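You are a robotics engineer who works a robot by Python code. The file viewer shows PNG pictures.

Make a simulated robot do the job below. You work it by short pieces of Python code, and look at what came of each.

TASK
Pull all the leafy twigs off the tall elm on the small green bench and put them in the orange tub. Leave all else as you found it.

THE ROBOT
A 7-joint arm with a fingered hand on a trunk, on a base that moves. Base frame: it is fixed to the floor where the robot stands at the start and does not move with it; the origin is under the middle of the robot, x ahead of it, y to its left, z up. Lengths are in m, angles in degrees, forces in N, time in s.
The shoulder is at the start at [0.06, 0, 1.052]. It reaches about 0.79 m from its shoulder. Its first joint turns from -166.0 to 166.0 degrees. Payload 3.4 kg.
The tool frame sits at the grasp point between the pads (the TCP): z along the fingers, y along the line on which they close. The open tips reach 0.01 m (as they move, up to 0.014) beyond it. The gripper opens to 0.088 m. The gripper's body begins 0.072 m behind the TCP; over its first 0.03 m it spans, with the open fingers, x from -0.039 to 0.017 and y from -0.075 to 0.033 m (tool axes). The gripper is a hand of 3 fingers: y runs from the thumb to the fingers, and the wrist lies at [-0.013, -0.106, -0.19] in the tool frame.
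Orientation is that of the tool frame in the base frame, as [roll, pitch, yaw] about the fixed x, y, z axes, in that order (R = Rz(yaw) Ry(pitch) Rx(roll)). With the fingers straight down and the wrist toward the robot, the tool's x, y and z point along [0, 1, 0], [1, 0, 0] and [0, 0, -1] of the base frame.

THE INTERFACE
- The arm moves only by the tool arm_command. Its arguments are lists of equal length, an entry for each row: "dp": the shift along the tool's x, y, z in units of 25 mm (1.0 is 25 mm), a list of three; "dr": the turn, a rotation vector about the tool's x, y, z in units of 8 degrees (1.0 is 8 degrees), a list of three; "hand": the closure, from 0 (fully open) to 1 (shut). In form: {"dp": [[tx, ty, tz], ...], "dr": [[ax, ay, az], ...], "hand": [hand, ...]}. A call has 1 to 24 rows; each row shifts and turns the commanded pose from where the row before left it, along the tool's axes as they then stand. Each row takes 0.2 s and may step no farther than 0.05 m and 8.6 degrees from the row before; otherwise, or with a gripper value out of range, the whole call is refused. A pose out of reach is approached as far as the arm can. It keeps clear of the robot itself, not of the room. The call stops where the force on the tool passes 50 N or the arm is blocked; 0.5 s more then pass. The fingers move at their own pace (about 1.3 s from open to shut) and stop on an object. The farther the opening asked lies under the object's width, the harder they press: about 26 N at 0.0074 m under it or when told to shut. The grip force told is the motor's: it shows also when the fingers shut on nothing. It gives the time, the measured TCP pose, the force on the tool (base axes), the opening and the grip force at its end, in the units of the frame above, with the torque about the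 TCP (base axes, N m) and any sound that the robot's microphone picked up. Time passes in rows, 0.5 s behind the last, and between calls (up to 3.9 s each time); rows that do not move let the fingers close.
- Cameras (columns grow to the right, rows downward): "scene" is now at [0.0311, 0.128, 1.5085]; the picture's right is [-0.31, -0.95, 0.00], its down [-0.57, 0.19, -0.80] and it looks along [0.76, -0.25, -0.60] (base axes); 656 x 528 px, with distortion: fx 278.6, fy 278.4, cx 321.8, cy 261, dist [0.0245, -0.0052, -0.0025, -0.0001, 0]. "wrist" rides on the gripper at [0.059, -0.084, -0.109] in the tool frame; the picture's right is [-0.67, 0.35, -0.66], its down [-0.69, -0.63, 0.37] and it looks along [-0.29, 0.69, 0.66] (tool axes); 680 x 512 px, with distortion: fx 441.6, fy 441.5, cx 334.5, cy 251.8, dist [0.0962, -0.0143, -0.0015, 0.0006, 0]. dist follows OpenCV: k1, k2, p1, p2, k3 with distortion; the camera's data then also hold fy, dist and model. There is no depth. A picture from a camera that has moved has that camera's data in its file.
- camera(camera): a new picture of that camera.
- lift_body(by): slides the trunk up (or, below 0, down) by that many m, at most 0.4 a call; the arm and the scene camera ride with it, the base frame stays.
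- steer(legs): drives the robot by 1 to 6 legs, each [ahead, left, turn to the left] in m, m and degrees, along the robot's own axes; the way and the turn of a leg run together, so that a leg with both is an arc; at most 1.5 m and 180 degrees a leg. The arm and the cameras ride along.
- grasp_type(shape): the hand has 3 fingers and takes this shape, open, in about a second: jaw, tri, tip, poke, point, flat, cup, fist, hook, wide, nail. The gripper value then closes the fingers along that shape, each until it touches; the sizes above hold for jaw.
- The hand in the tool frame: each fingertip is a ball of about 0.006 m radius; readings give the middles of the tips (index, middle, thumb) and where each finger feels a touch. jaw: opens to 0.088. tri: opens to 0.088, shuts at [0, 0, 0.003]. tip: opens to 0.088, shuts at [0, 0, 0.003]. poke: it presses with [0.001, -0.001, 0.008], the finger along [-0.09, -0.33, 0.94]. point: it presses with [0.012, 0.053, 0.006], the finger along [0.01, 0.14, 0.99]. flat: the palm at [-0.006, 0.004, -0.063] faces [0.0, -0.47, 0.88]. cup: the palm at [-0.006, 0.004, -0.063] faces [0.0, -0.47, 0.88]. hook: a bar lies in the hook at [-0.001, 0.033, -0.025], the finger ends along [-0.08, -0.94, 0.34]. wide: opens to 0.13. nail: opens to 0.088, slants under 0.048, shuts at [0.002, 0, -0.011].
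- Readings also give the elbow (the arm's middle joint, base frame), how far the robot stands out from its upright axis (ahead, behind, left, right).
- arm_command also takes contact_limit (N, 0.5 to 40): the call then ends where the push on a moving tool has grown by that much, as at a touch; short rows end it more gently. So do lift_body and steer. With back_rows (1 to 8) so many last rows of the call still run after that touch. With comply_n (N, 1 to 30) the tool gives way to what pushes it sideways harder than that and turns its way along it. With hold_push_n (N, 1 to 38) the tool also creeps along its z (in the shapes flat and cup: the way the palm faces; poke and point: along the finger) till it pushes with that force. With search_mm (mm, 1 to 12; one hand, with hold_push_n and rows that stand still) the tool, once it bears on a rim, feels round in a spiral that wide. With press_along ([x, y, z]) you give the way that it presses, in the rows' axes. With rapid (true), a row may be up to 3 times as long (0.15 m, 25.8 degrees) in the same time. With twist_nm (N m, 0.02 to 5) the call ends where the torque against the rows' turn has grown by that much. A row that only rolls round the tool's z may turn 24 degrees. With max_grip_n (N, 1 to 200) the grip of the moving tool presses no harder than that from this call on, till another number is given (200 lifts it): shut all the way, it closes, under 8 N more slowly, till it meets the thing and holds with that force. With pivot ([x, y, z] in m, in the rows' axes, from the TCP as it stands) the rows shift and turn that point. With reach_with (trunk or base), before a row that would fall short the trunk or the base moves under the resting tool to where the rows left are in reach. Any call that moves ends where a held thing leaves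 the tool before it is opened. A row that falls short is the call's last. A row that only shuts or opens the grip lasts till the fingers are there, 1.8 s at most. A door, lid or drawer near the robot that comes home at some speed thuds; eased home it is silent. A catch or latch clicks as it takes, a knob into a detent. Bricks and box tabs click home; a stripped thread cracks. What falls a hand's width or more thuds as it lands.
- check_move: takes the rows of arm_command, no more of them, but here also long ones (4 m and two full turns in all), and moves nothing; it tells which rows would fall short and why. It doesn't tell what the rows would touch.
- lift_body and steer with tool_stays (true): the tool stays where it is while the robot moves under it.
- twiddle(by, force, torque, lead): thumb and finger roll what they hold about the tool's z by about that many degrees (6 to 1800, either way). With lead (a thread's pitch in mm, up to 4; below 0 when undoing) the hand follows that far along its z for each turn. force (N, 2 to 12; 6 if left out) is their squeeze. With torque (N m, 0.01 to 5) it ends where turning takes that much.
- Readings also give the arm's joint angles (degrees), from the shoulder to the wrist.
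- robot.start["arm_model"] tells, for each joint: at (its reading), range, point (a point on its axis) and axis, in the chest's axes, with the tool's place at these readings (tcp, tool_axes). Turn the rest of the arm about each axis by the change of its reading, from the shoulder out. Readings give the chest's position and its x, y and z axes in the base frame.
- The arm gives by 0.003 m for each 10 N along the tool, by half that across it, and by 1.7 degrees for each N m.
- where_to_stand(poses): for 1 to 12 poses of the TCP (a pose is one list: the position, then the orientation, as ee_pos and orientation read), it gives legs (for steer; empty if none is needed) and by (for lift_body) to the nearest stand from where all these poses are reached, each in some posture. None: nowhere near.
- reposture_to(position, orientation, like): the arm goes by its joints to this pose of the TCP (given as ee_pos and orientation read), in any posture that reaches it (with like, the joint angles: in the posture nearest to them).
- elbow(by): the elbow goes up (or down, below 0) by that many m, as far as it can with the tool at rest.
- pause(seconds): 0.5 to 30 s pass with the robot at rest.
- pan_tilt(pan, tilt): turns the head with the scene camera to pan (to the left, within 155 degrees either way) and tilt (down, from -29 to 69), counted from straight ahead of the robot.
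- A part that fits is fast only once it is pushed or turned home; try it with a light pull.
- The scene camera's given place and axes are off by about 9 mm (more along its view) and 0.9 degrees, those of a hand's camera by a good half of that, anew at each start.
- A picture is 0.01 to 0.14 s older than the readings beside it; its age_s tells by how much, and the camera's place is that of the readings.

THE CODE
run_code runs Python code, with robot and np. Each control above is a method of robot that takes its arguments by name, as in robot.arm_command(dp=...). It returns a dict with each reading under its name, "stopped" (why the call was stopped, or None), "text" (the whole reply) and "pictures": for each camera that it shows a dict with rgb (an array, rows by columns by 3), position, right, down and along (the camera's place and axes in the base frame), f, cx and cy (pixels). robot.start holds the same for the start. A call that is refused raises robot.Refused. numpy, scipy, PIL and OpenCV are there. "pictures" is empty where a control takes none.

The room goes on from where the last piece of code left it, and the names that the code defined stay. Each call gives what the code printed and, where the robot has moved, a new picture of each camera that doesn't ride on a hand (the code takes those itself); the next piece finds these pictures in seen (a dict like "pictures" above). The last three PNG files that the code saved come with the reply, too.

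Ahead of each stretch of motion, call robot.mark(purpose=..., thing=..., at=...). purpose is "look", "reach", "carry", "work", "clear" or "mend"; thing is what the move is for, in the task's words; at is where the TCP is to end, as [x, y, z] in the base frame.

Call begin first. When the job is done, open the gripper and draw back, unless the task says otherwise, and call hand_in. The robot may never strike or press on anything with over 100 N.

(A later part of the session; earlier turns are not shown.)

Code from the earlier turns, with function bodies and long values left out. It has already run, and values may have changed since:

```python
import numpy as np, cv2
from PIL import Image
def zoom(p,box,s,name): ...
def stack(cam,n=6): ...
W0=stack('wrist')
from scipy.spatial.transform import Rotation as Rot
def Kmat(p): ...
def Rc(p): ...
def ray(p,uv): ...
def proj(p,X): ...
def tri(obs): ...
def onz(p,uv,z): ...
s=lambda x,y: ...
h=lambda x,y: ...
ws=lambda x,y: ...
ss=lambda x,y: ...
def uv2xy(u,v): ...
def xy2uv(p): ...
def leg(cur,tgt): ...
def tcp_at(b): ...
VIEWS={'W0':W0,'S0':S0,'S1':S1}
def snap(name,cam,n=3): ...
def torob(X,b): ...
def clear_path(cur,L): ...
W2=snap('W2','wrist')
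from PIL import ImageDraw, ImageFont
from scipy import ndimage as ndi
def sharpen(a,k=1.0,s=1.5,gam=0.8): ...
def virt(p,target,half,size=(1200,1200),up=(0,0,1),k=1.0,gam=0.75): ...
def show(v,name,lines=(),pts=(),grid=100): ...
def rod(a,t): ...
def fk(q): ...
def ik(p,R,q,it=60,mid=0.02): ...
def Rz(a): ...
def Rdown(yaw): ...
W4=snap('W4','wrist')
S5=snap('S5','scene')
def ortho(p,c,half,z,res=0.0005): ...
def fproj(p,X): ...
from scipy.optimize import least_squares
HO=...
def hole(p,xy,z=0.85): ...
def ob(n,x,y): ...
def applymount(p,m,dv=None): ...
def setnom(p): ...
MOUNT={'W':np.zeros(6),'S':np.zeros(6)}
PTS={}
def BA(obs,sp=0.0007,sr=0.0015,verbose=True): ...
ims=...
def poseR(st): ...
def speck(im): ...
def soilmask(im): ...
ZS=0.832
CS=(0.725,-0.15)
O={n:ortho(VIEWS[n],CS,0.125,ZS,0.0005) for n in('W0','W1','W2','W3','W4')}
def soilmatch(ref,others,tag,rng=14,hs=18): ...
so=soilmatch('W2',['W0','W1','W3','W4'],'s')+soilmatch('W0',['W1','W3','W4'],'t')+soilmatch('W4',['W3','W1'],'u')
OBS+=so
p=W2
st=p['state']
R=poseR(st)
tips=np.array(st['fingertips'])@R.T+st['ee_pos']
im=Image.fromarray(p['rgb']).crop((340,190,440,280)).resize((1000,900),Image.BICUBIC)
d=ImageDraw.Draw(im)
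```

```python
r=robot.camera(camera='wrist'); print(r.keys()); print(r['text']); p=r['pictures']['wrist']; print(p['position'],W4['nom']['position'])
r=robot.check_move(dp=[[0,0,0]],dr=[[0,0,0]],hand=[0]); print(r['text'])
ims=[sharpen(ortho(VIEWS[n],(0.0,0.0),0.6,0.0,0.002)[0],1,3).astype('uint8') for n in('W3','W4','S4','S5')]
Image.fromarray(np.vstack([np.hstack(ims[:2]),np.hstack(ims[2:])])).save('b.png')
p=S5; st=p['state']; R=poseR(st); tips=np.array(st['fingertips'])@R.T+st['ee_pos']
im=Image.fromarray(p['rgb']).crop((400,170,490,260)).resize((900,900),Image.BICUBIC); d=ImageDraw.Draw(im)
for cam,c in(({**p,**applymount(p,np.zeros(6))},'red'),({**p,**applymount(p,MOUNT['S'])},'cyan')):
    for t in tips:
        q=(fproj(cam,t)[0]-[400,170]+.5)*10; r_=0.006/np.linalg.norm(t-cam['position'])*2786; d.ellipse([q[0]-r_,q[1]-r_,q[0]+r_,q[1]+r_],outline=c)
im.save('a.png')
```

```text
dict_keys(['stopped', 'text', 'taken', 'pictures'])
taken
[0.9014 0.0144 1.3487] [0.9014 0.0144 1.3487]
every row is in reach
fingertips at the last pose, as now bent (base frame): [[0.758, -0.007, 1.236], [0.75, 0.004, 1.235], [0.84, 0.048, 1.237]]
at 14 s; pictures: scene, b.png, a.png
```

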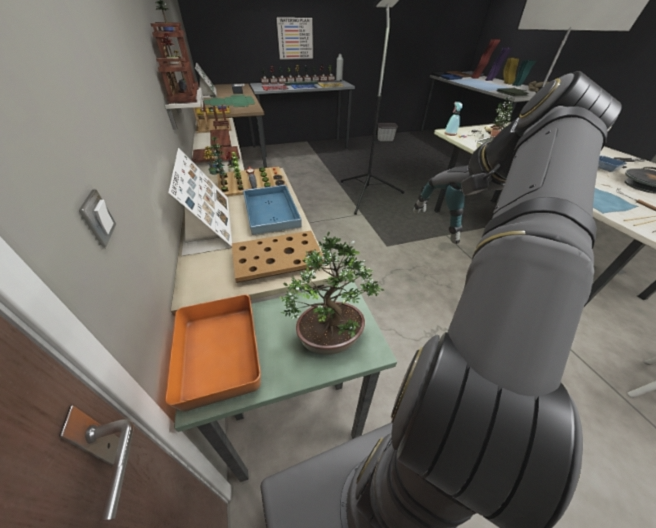

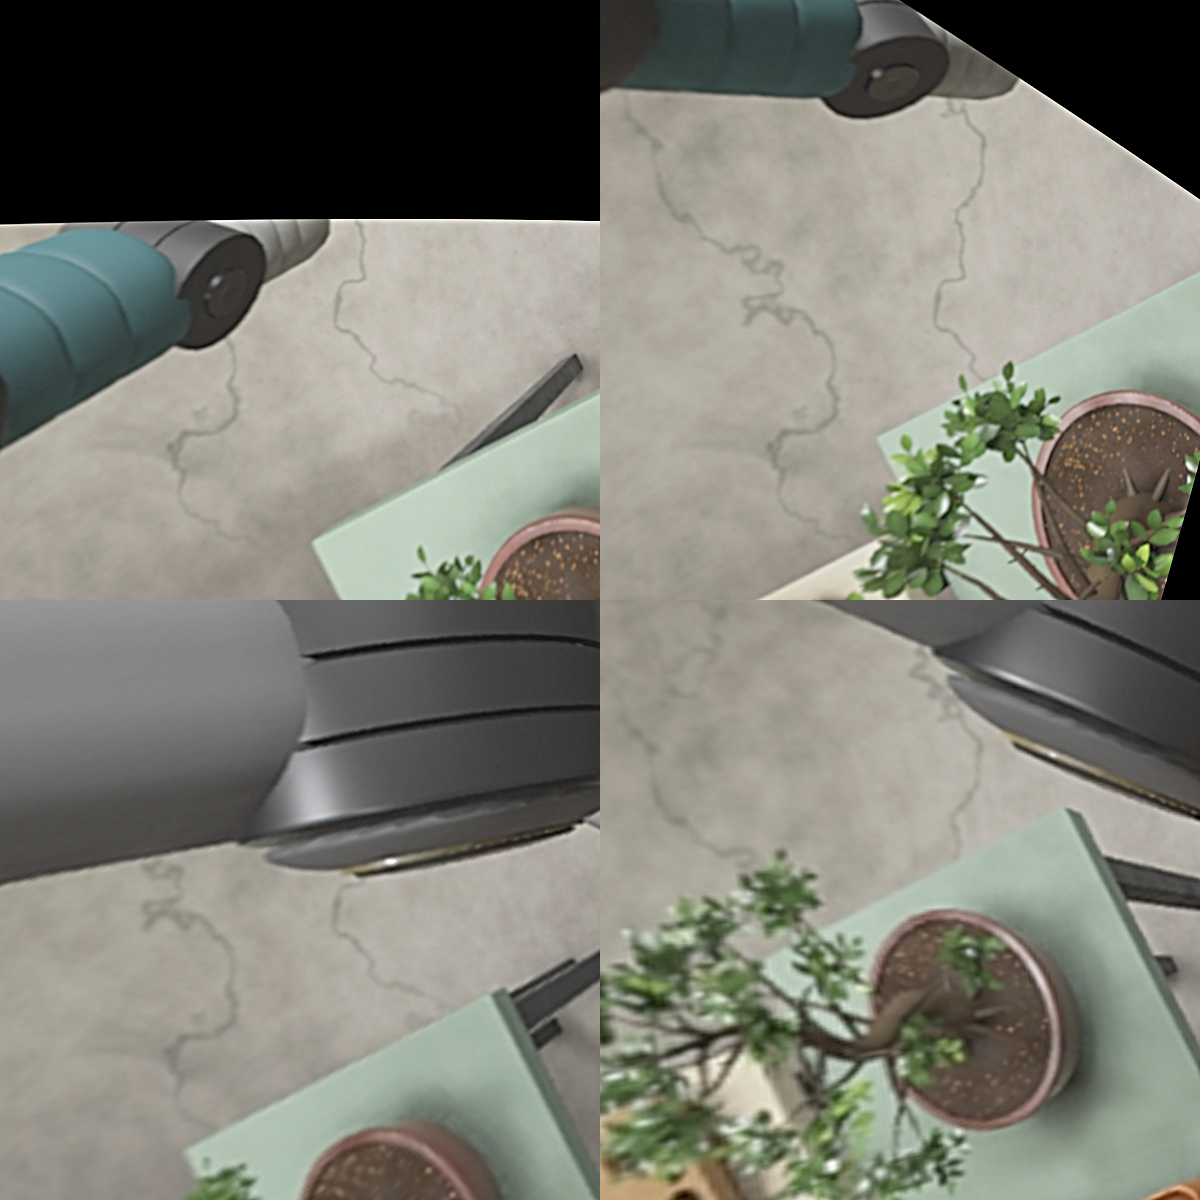

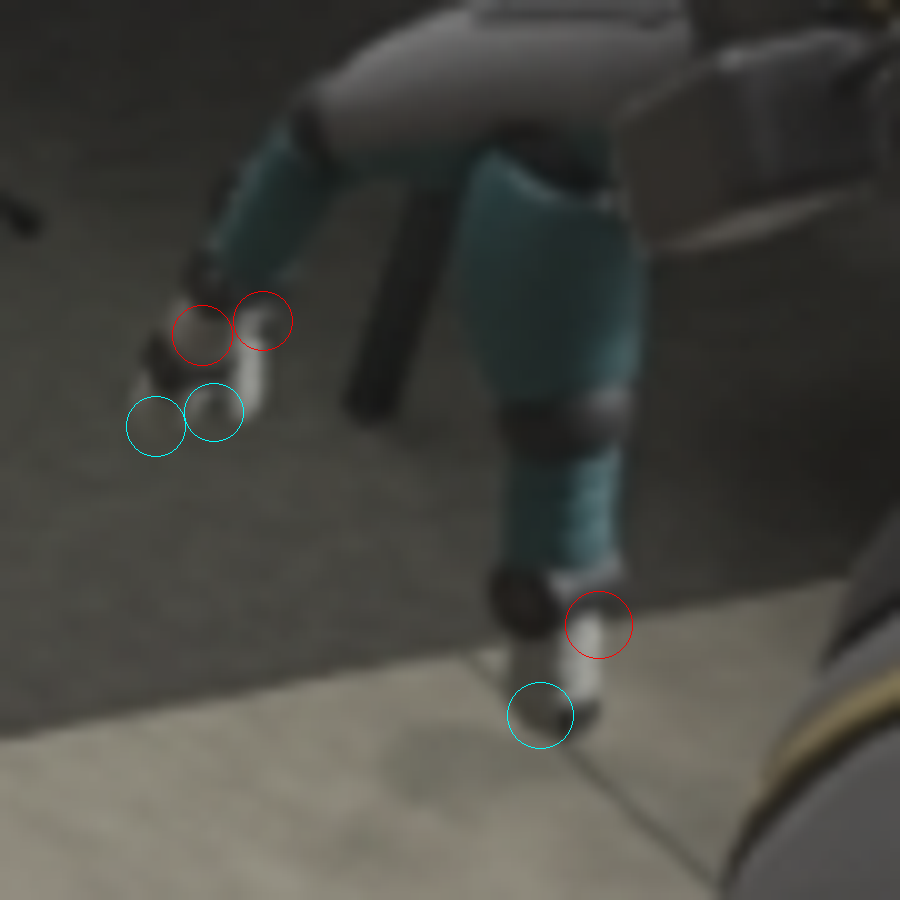

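```python
# tool<-nominal camera transform (mean)
def camtool():
    ps=[VIEWS[n] for n in VIEWS if n[0]=='W' and 'state' in VIEWS[n]]
    for p in ps: setnom(p)
    t=np.mean([poseR(p['state']).T@(p['nom']['position']-p['state']['ee_pos']) for p in ps],0)
    R=Rot.from_matrix([poseR(p['state']).T@Rc(p['nom']) for p in ps]).mean().as_matrix(); return t,R
CT,CR=camtool(); print(CT)
def toolpose(p):
    R=Rc(p['nom'])@CR.T; return p['nom']['position']-R@CT,R
def patchmatch(ref,others,X,tag,half=0.04,res=0.002,rng=6,thr=.7,sig=.4):
    def f(n,hf):
        g=ortho(VIEWS[n],X[:2],hf,X[2],res)[0].astype('float32').mean(2); return cv2.GaussianBlur(g,(0,0),1.5)
    T=f(ref,half); got=[]
    for n in others:
        c=cv2.matchTemplate(f(n,half+rng*res+1e-9),T,cv2.TM_CCOEFF_NORMED); j,i=np.unravel_index(c.argmax(),c.shape)
        if c.max()>thr and 0<i<c.shape[1]-1 and 0<j<c.shape[0]-1:
            di=.5*(c[j,i-1]-c[j,i+1])/(c[j,i-1]-2*c[j,i]+c[j,i+1]); dj=.5*(c[j-1,i]-c[j+1,i])/(c[j-1,i]-2*c[j,i]+c[j+1,i])
            got.append((n,tag,fproj(VIEWS[n],X+np.array([(i-rng+di)*res,-(j-rng+dj)*res,0]))[0],sig))
    return got+[(ref,tag,fproj(VIEWS[ref],X)[0],sig)] if got else []
fo=[]
for k,(x,y,ot) in enumerate([(185,440,['W3','S4']),(225,420,['W3','S4']),(340,320,['W3','S4']),(160,310,['S4']),(210,330,['S4']),(70,205,['S5']),(375,190,['S5']),(185,505,['W3'])]):
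    g=patchmatch('W4',ot,np.array([(x-300)*.002,-(y-300)*.002,0]),f'f{k}',half=.05); print(k,len(g)); fo+=g
so2=[]
for n,ks in dict(S0='ABCDEFH',S2='ABDEF',S3='ABDEF',S4='CDGHIJLM').items():
    for k in ks:
        uv=hole(VIEWS[n],PTS['h'+k][:2],0.8516)
        if uv is not None and np.linalg.norm(uv-fproj(VIEWS[n],PTS['h'+k])[0])<3: so2.append((n,'h'+k,uv,0.3))
print(len(so2))
OBS+=fo+so2
TIPW=[([0.0049,0.0487,0.0024],[340+35.2-.5,190+32.8-.5]),([-0.0089,0.0497,0.0028],[340+58.5-.5,190+59.8-.5])]
TIPS=[([0.0049,0.0487,0.0024],[400+16.0-.5,170+40.5-.5]),([-0.0089,0.0497,0.0028],[400+23-.5,170+39.3-.5]),([0.0004,-0.0508,0.0011],[400+56.5-.5,170+70-.5])]
F0={'W':(441.6,441.5),'S':(278.6,278.4)}; FS={'W':0.,'S':0.}
from scipy.sparse import lil_matrix
def BA(obs,sp=0.0005,sr=0.0012,verbose=True,tipsig=1.5,fsig=0.003):
    names=sorted({o[0] for o in obs}); from collections import Counter; cnt=Counter(o[1] for o in obs); ids=sorted(i for i in cnt if cnt[i]>1); obs=[o for o in obs if cnt[o[1]]>1]
    for n in VIEWS: setnom(VIEWS[n])
    X0=np.array([tri([(VIEWS[o[0]],o[2]) for o in obs if o[1]==i])[0] for i in ids]); fl=[j for j,i in enumerate(ids) if i[0]=='f']
    by={n:([ids.index(o[1]) for o in obs if o[0]==n],np.array([o[2] for o in obs if o[0]==n]),np.array([o[3] for o in obs if o[0]==n])) for n in names}
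    nv=len(names); tp,tR=toolpose(W4)
    def cam(n,x,dv=None):
        w=n[0]=='W'; fs=1+(x[12] if w else x[13]); return {**VIEWS[n],**applymount(VIEWS[n],x[:6] if w else x[6:12],dv),'f':F0[n[0]][0]*fs,'fy':F0[n[0]][1]*fs}
    def res(x,det=False):
        X=x[14+6*nv:].reshape(-1,3); r=[x[:3]/[.004,.004,.008],x[3:6]/.006,x[6:9]/[.007,.007,.014],x[9:12]/.01,x[12:14]/fsig,X[fl,2]/.001]; D={}
        for n,T,sg in(('W4',TIPW,tipsig),('S5',TIPS,1.5)):
            e=fproj(cam(n,x),np.array([t[0] for t in T])@tR.T+tp)-np.array([t[1] for t in T]); r.append(e.ravel()/sg); D['tip'+n]=e
        for j,n in enumerate(names):
            dv=x[14+6*j:20+6*j]; e=fproj(cam(n,x,dv),X[by[n][0]])-by[n][1]; D[n]=e; r+=[(e/by[n][2][:,None]).ravel(),dv[:3]/sp,dv[3:]/sr]
        return D if det else np.concatenate(r)
    x0=np.r_[MOUNT['W'],MOUNT['S'],FS['W'],FS['S'],np.zeros(6*nv),X0.ravel()]
    s_=least_squares(res,x0,loss='soft_l1',f_scale=2,x_scale=0.001,max_nfev=20); x=s_.x
    MOUNT['W']=x[:6];MOUNT['S']=x[6:12];FS['W'],FS['S']=x[12:14]
    for n in VIEWS:
        dv=x[14+6*names.index(n):20+6*names.index(n)] if n in names else None
        VIEWS[n].update(cam(n,x,dv)); VIEWS[n]['dv']=dv
    for i,X in zip(ids,x[14+6*nv:].reshape(-1,3)): PTS[i]=X
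    if verbose:
        C=np.linalg.pinv(s_.jac.T@s_.jac); print('W',x[:3]*1e3,np.degrees(x[3:6]),'sd',np.sqrt(np.diag(C))[:3]*1e3,np.degrees(np.sqrt(np.diag(C))[3:6])); print('S',x[6:9]*1e3,np.degrees(x[9:12]),'f',x[12:14],'cost',s_.cost)
        D=res(x,True); print(D['tipW4'].ravel(),D['tipS5'].ravel())
        for n in names: print(n,len(D[n]),'rms %.2f'%np.sqrt((D[n]**2).mean()),np.round(VIEWS[n]['dv'][:3]*1e3,1),np.round(np.degrees(VIEWS[n]['dv'][3:]),2))
BA(OBS,tipsig=100); print(PTS['bL'],PTS['bN'],PTS['hA'],PTS['r1'])
BA(OBS); print(PTS['bL'],PTS['bN'],PTS['hA'],PTS['r1'])
```

```text
[ 0.0598 -0.0836 -0.1096]
0 3
1 3
2 3
3 2
4 2
5 2
6 2
7 2
19
W [-0.641   0.2229 17.9583] [-0.3601 -0.0476  0.5585] sd [1.7846 1.3973 2.8138] [0.1509 0.1159 0.1705]
S [  0.8901 -15.1956   2.085 ] [0.3173 0.4518 0.1976] f [ 0.0016 -0.0028] cost 113.10911802890236
[-12.9543  13.2181 -12.2553   9.9507] [1.7351 2.6051 0.6942 2.312  0.8815 3.1252]
S0 7 rms 0.07 [ 0.2 -0.   0.2] [-0.03 -0.1   0.02]
S2 5 rms 0.05 [ 0.1 -0.1  0.1] [-0.05 -0.03  0.03]
S3 4 rms 0.05 [ 0.1 -0.1  0.1] [-0.05 -0.    0.03]
S4 8 rms 0.12 [ 0.1 -0.   0.1] [ 0.01 -0.04  0.01]
S5 14 rms 0.09 [ 0.1  0.1 -0.1] [ 0.05 -0.1  -0.05]
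W0 51 rms 0.25 [-0.1 -0.2  0.2] [-0.03 -0.07 -0.09]
W1 39 rms 0.59 [0.3 0.5 0.2] [ 0.05 -0.05  0.03]
W2 27 rms 0.28 [-0.3 -0.  -0.1] [0.01 0.05 0.01]
W3 63 rms 0.23 [-0.2 -0.3  0. ] [-0.02  0.04 -0.05]
W4 56 rms 0.17 [ 0.1  0.1 -0.4] [ 0.01 -0.14  0.07]
[0.793  0.0412 0.7684] [ 0.4941 -0.1106  0.7675] [ 0.4569 -0.2778  0.8478] [ 0.7241 -0.1198  0.8308]
W [-5.7127  5.0488 17.8081] [-0.1837  0.0743  0.2048] sd [0.6183 0.6422 2.1726] [0.1248 0.1024 0.1478]
S [-0.133  -7.3865 -3.6132] [ 0.4287  0.4441 -0.2054] f [ 0.0009 -0.0009] cost 97.48378747194803
[-0.1583  1.6616 -0.0189 -1.1064] [ 1.7558  0.092   0.6731 -0.1144  0.1922 -0.0155]
S0 7 rms 0.05 [ 0.1 -0.   0. ] [-0.01 -0.03  0.  ]
S2 5 rms 0.04 [ 0.1  0.  -0. ] [ 0.01 -0.03  0.03]
S3 4 rms 0.03 [ 0. -0.  0.] [-0.01 -0.01  0.01]
S4 8 rms 0.07 [ 0.1  0.  -0. ] [ 0.02 -0.    0.01]
S5 14 rms 0.05 [ 0.   0.1 -0. ] [ 0.03 -0.02 -0.04]
W0 51 rms 0.25 [-0.3 -0.3  0. ] [-0.06  0.02 -0.05]
W1 39 rms 0.59 [0.5 0.6 0.1] [ 0.08 -0.08  0.07]
W2 27 rms 0.27 [-0.3 -0.  -0.1] [0.02 0.05 0.01]
W3 63 rms 0.22 [-0.2 -0.1  0.1] [-0.03  0.07 -0.07]
W4 56 rms 0.18 [-0.1 -0.2 -0.1] [-0.04 -0.02  0.02]
[0.7924 0.0442 0.756 ] [ 0.4905 -0.1113  0.7571] [ 0.4542 -0.2803  0.839 ] [ 0.7237 -0.1192  0.8199]
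at 14 s; pictures: none, as the robot has not moved
```

```python
TC=np.array([0.725,-0.165,0.975])
Vv={n:virt(VIEWS[n],TC,0.155,size=(1300,1300),k=1.3,gam=0.7) for n in('W0','W1','W2','W3','W4','S5')}
for n in('W2','W3','W4'): show(Vv[n],n+'.png')
```

```text
at 14 s; pictures: W2.png, W3.png, W4.png
```

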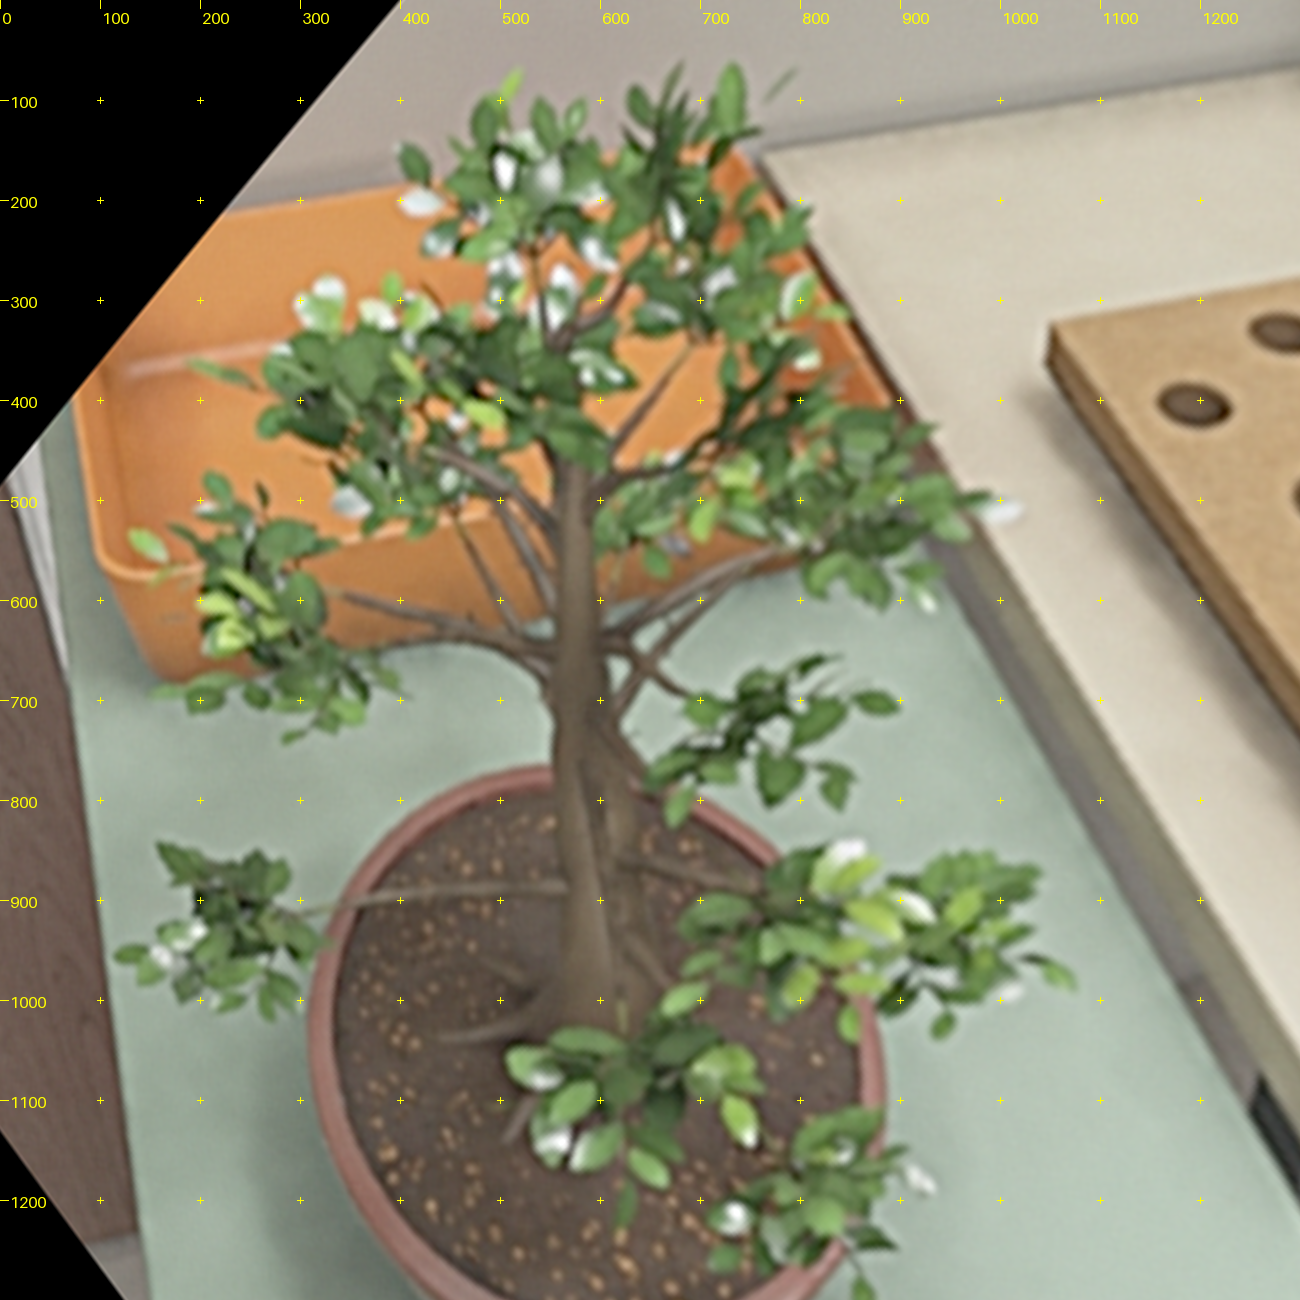

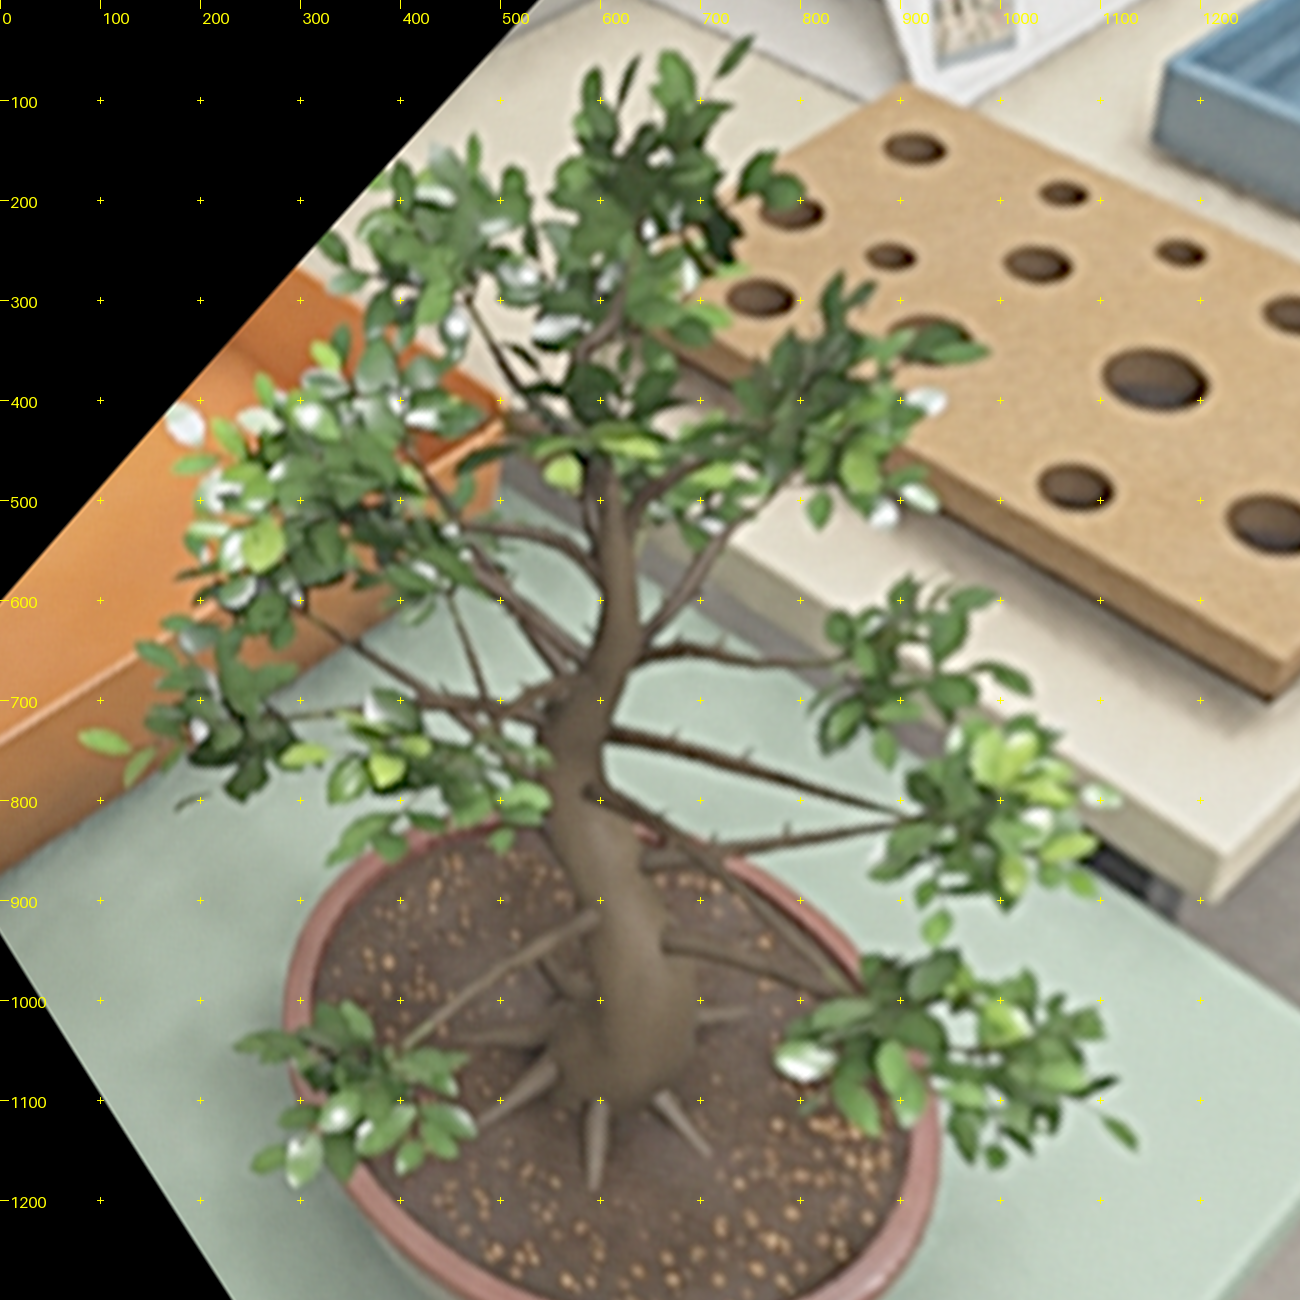

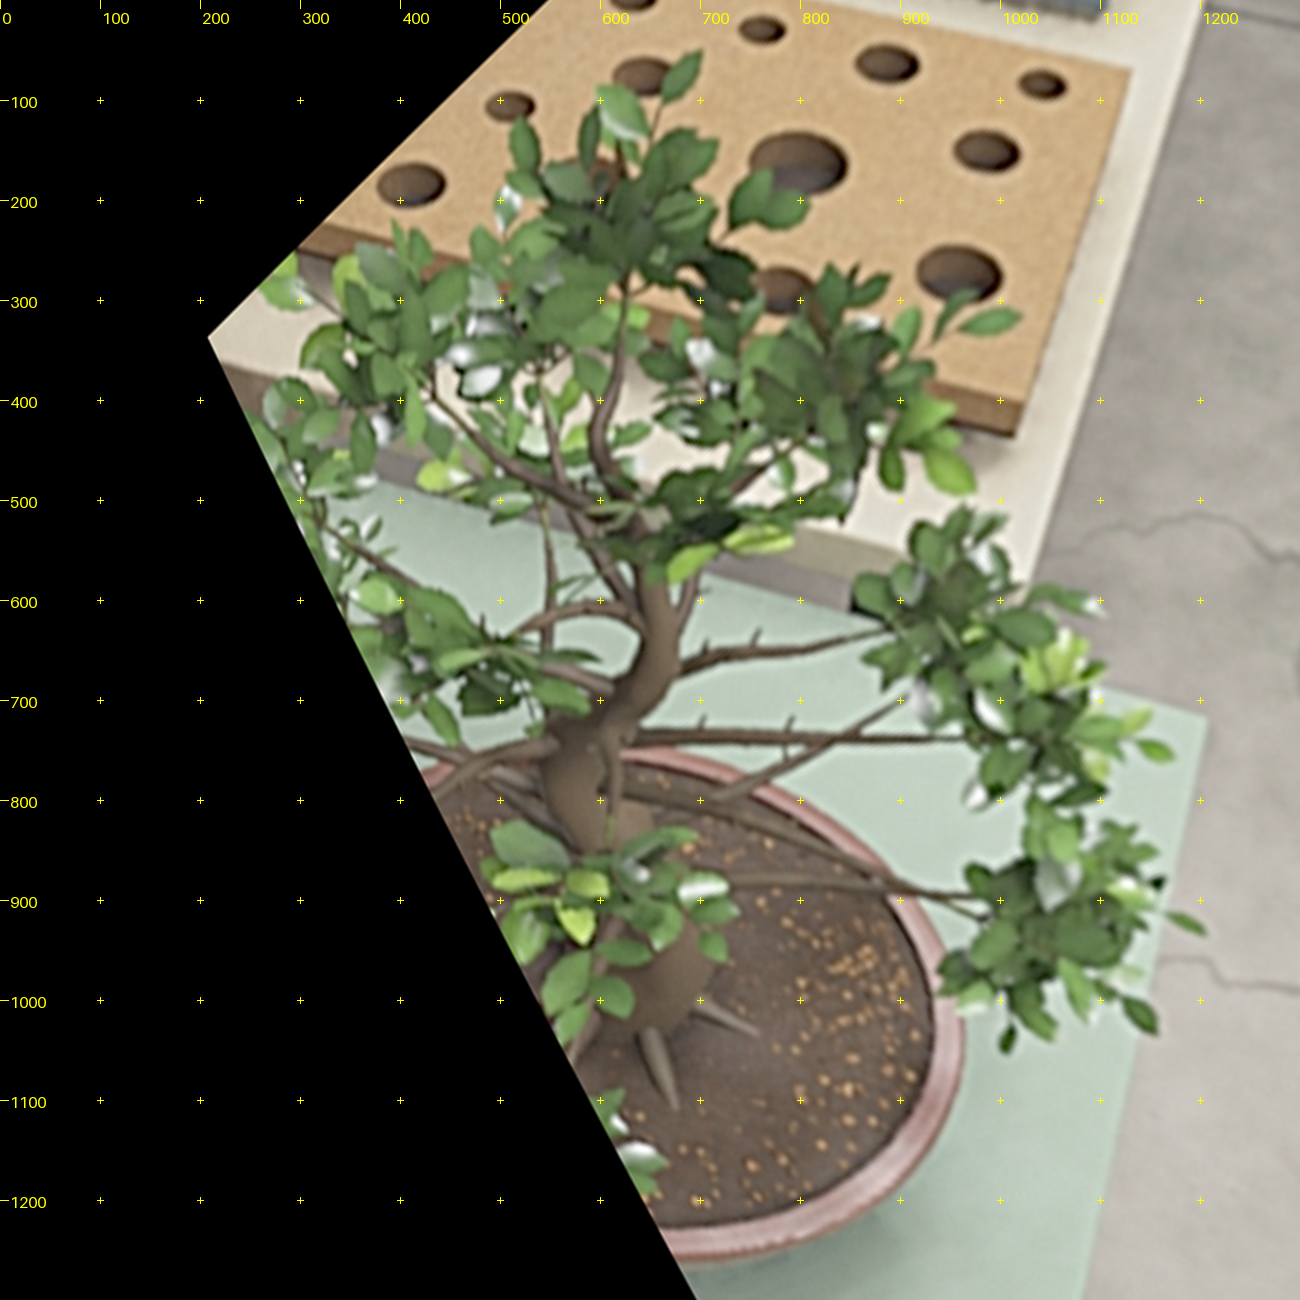

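```python
for n in('W0','W1','S5'): show(Vv[n],n+'.png')
```

```text
at 14 s; pictures: W0.png, W1.png, S5.png
```

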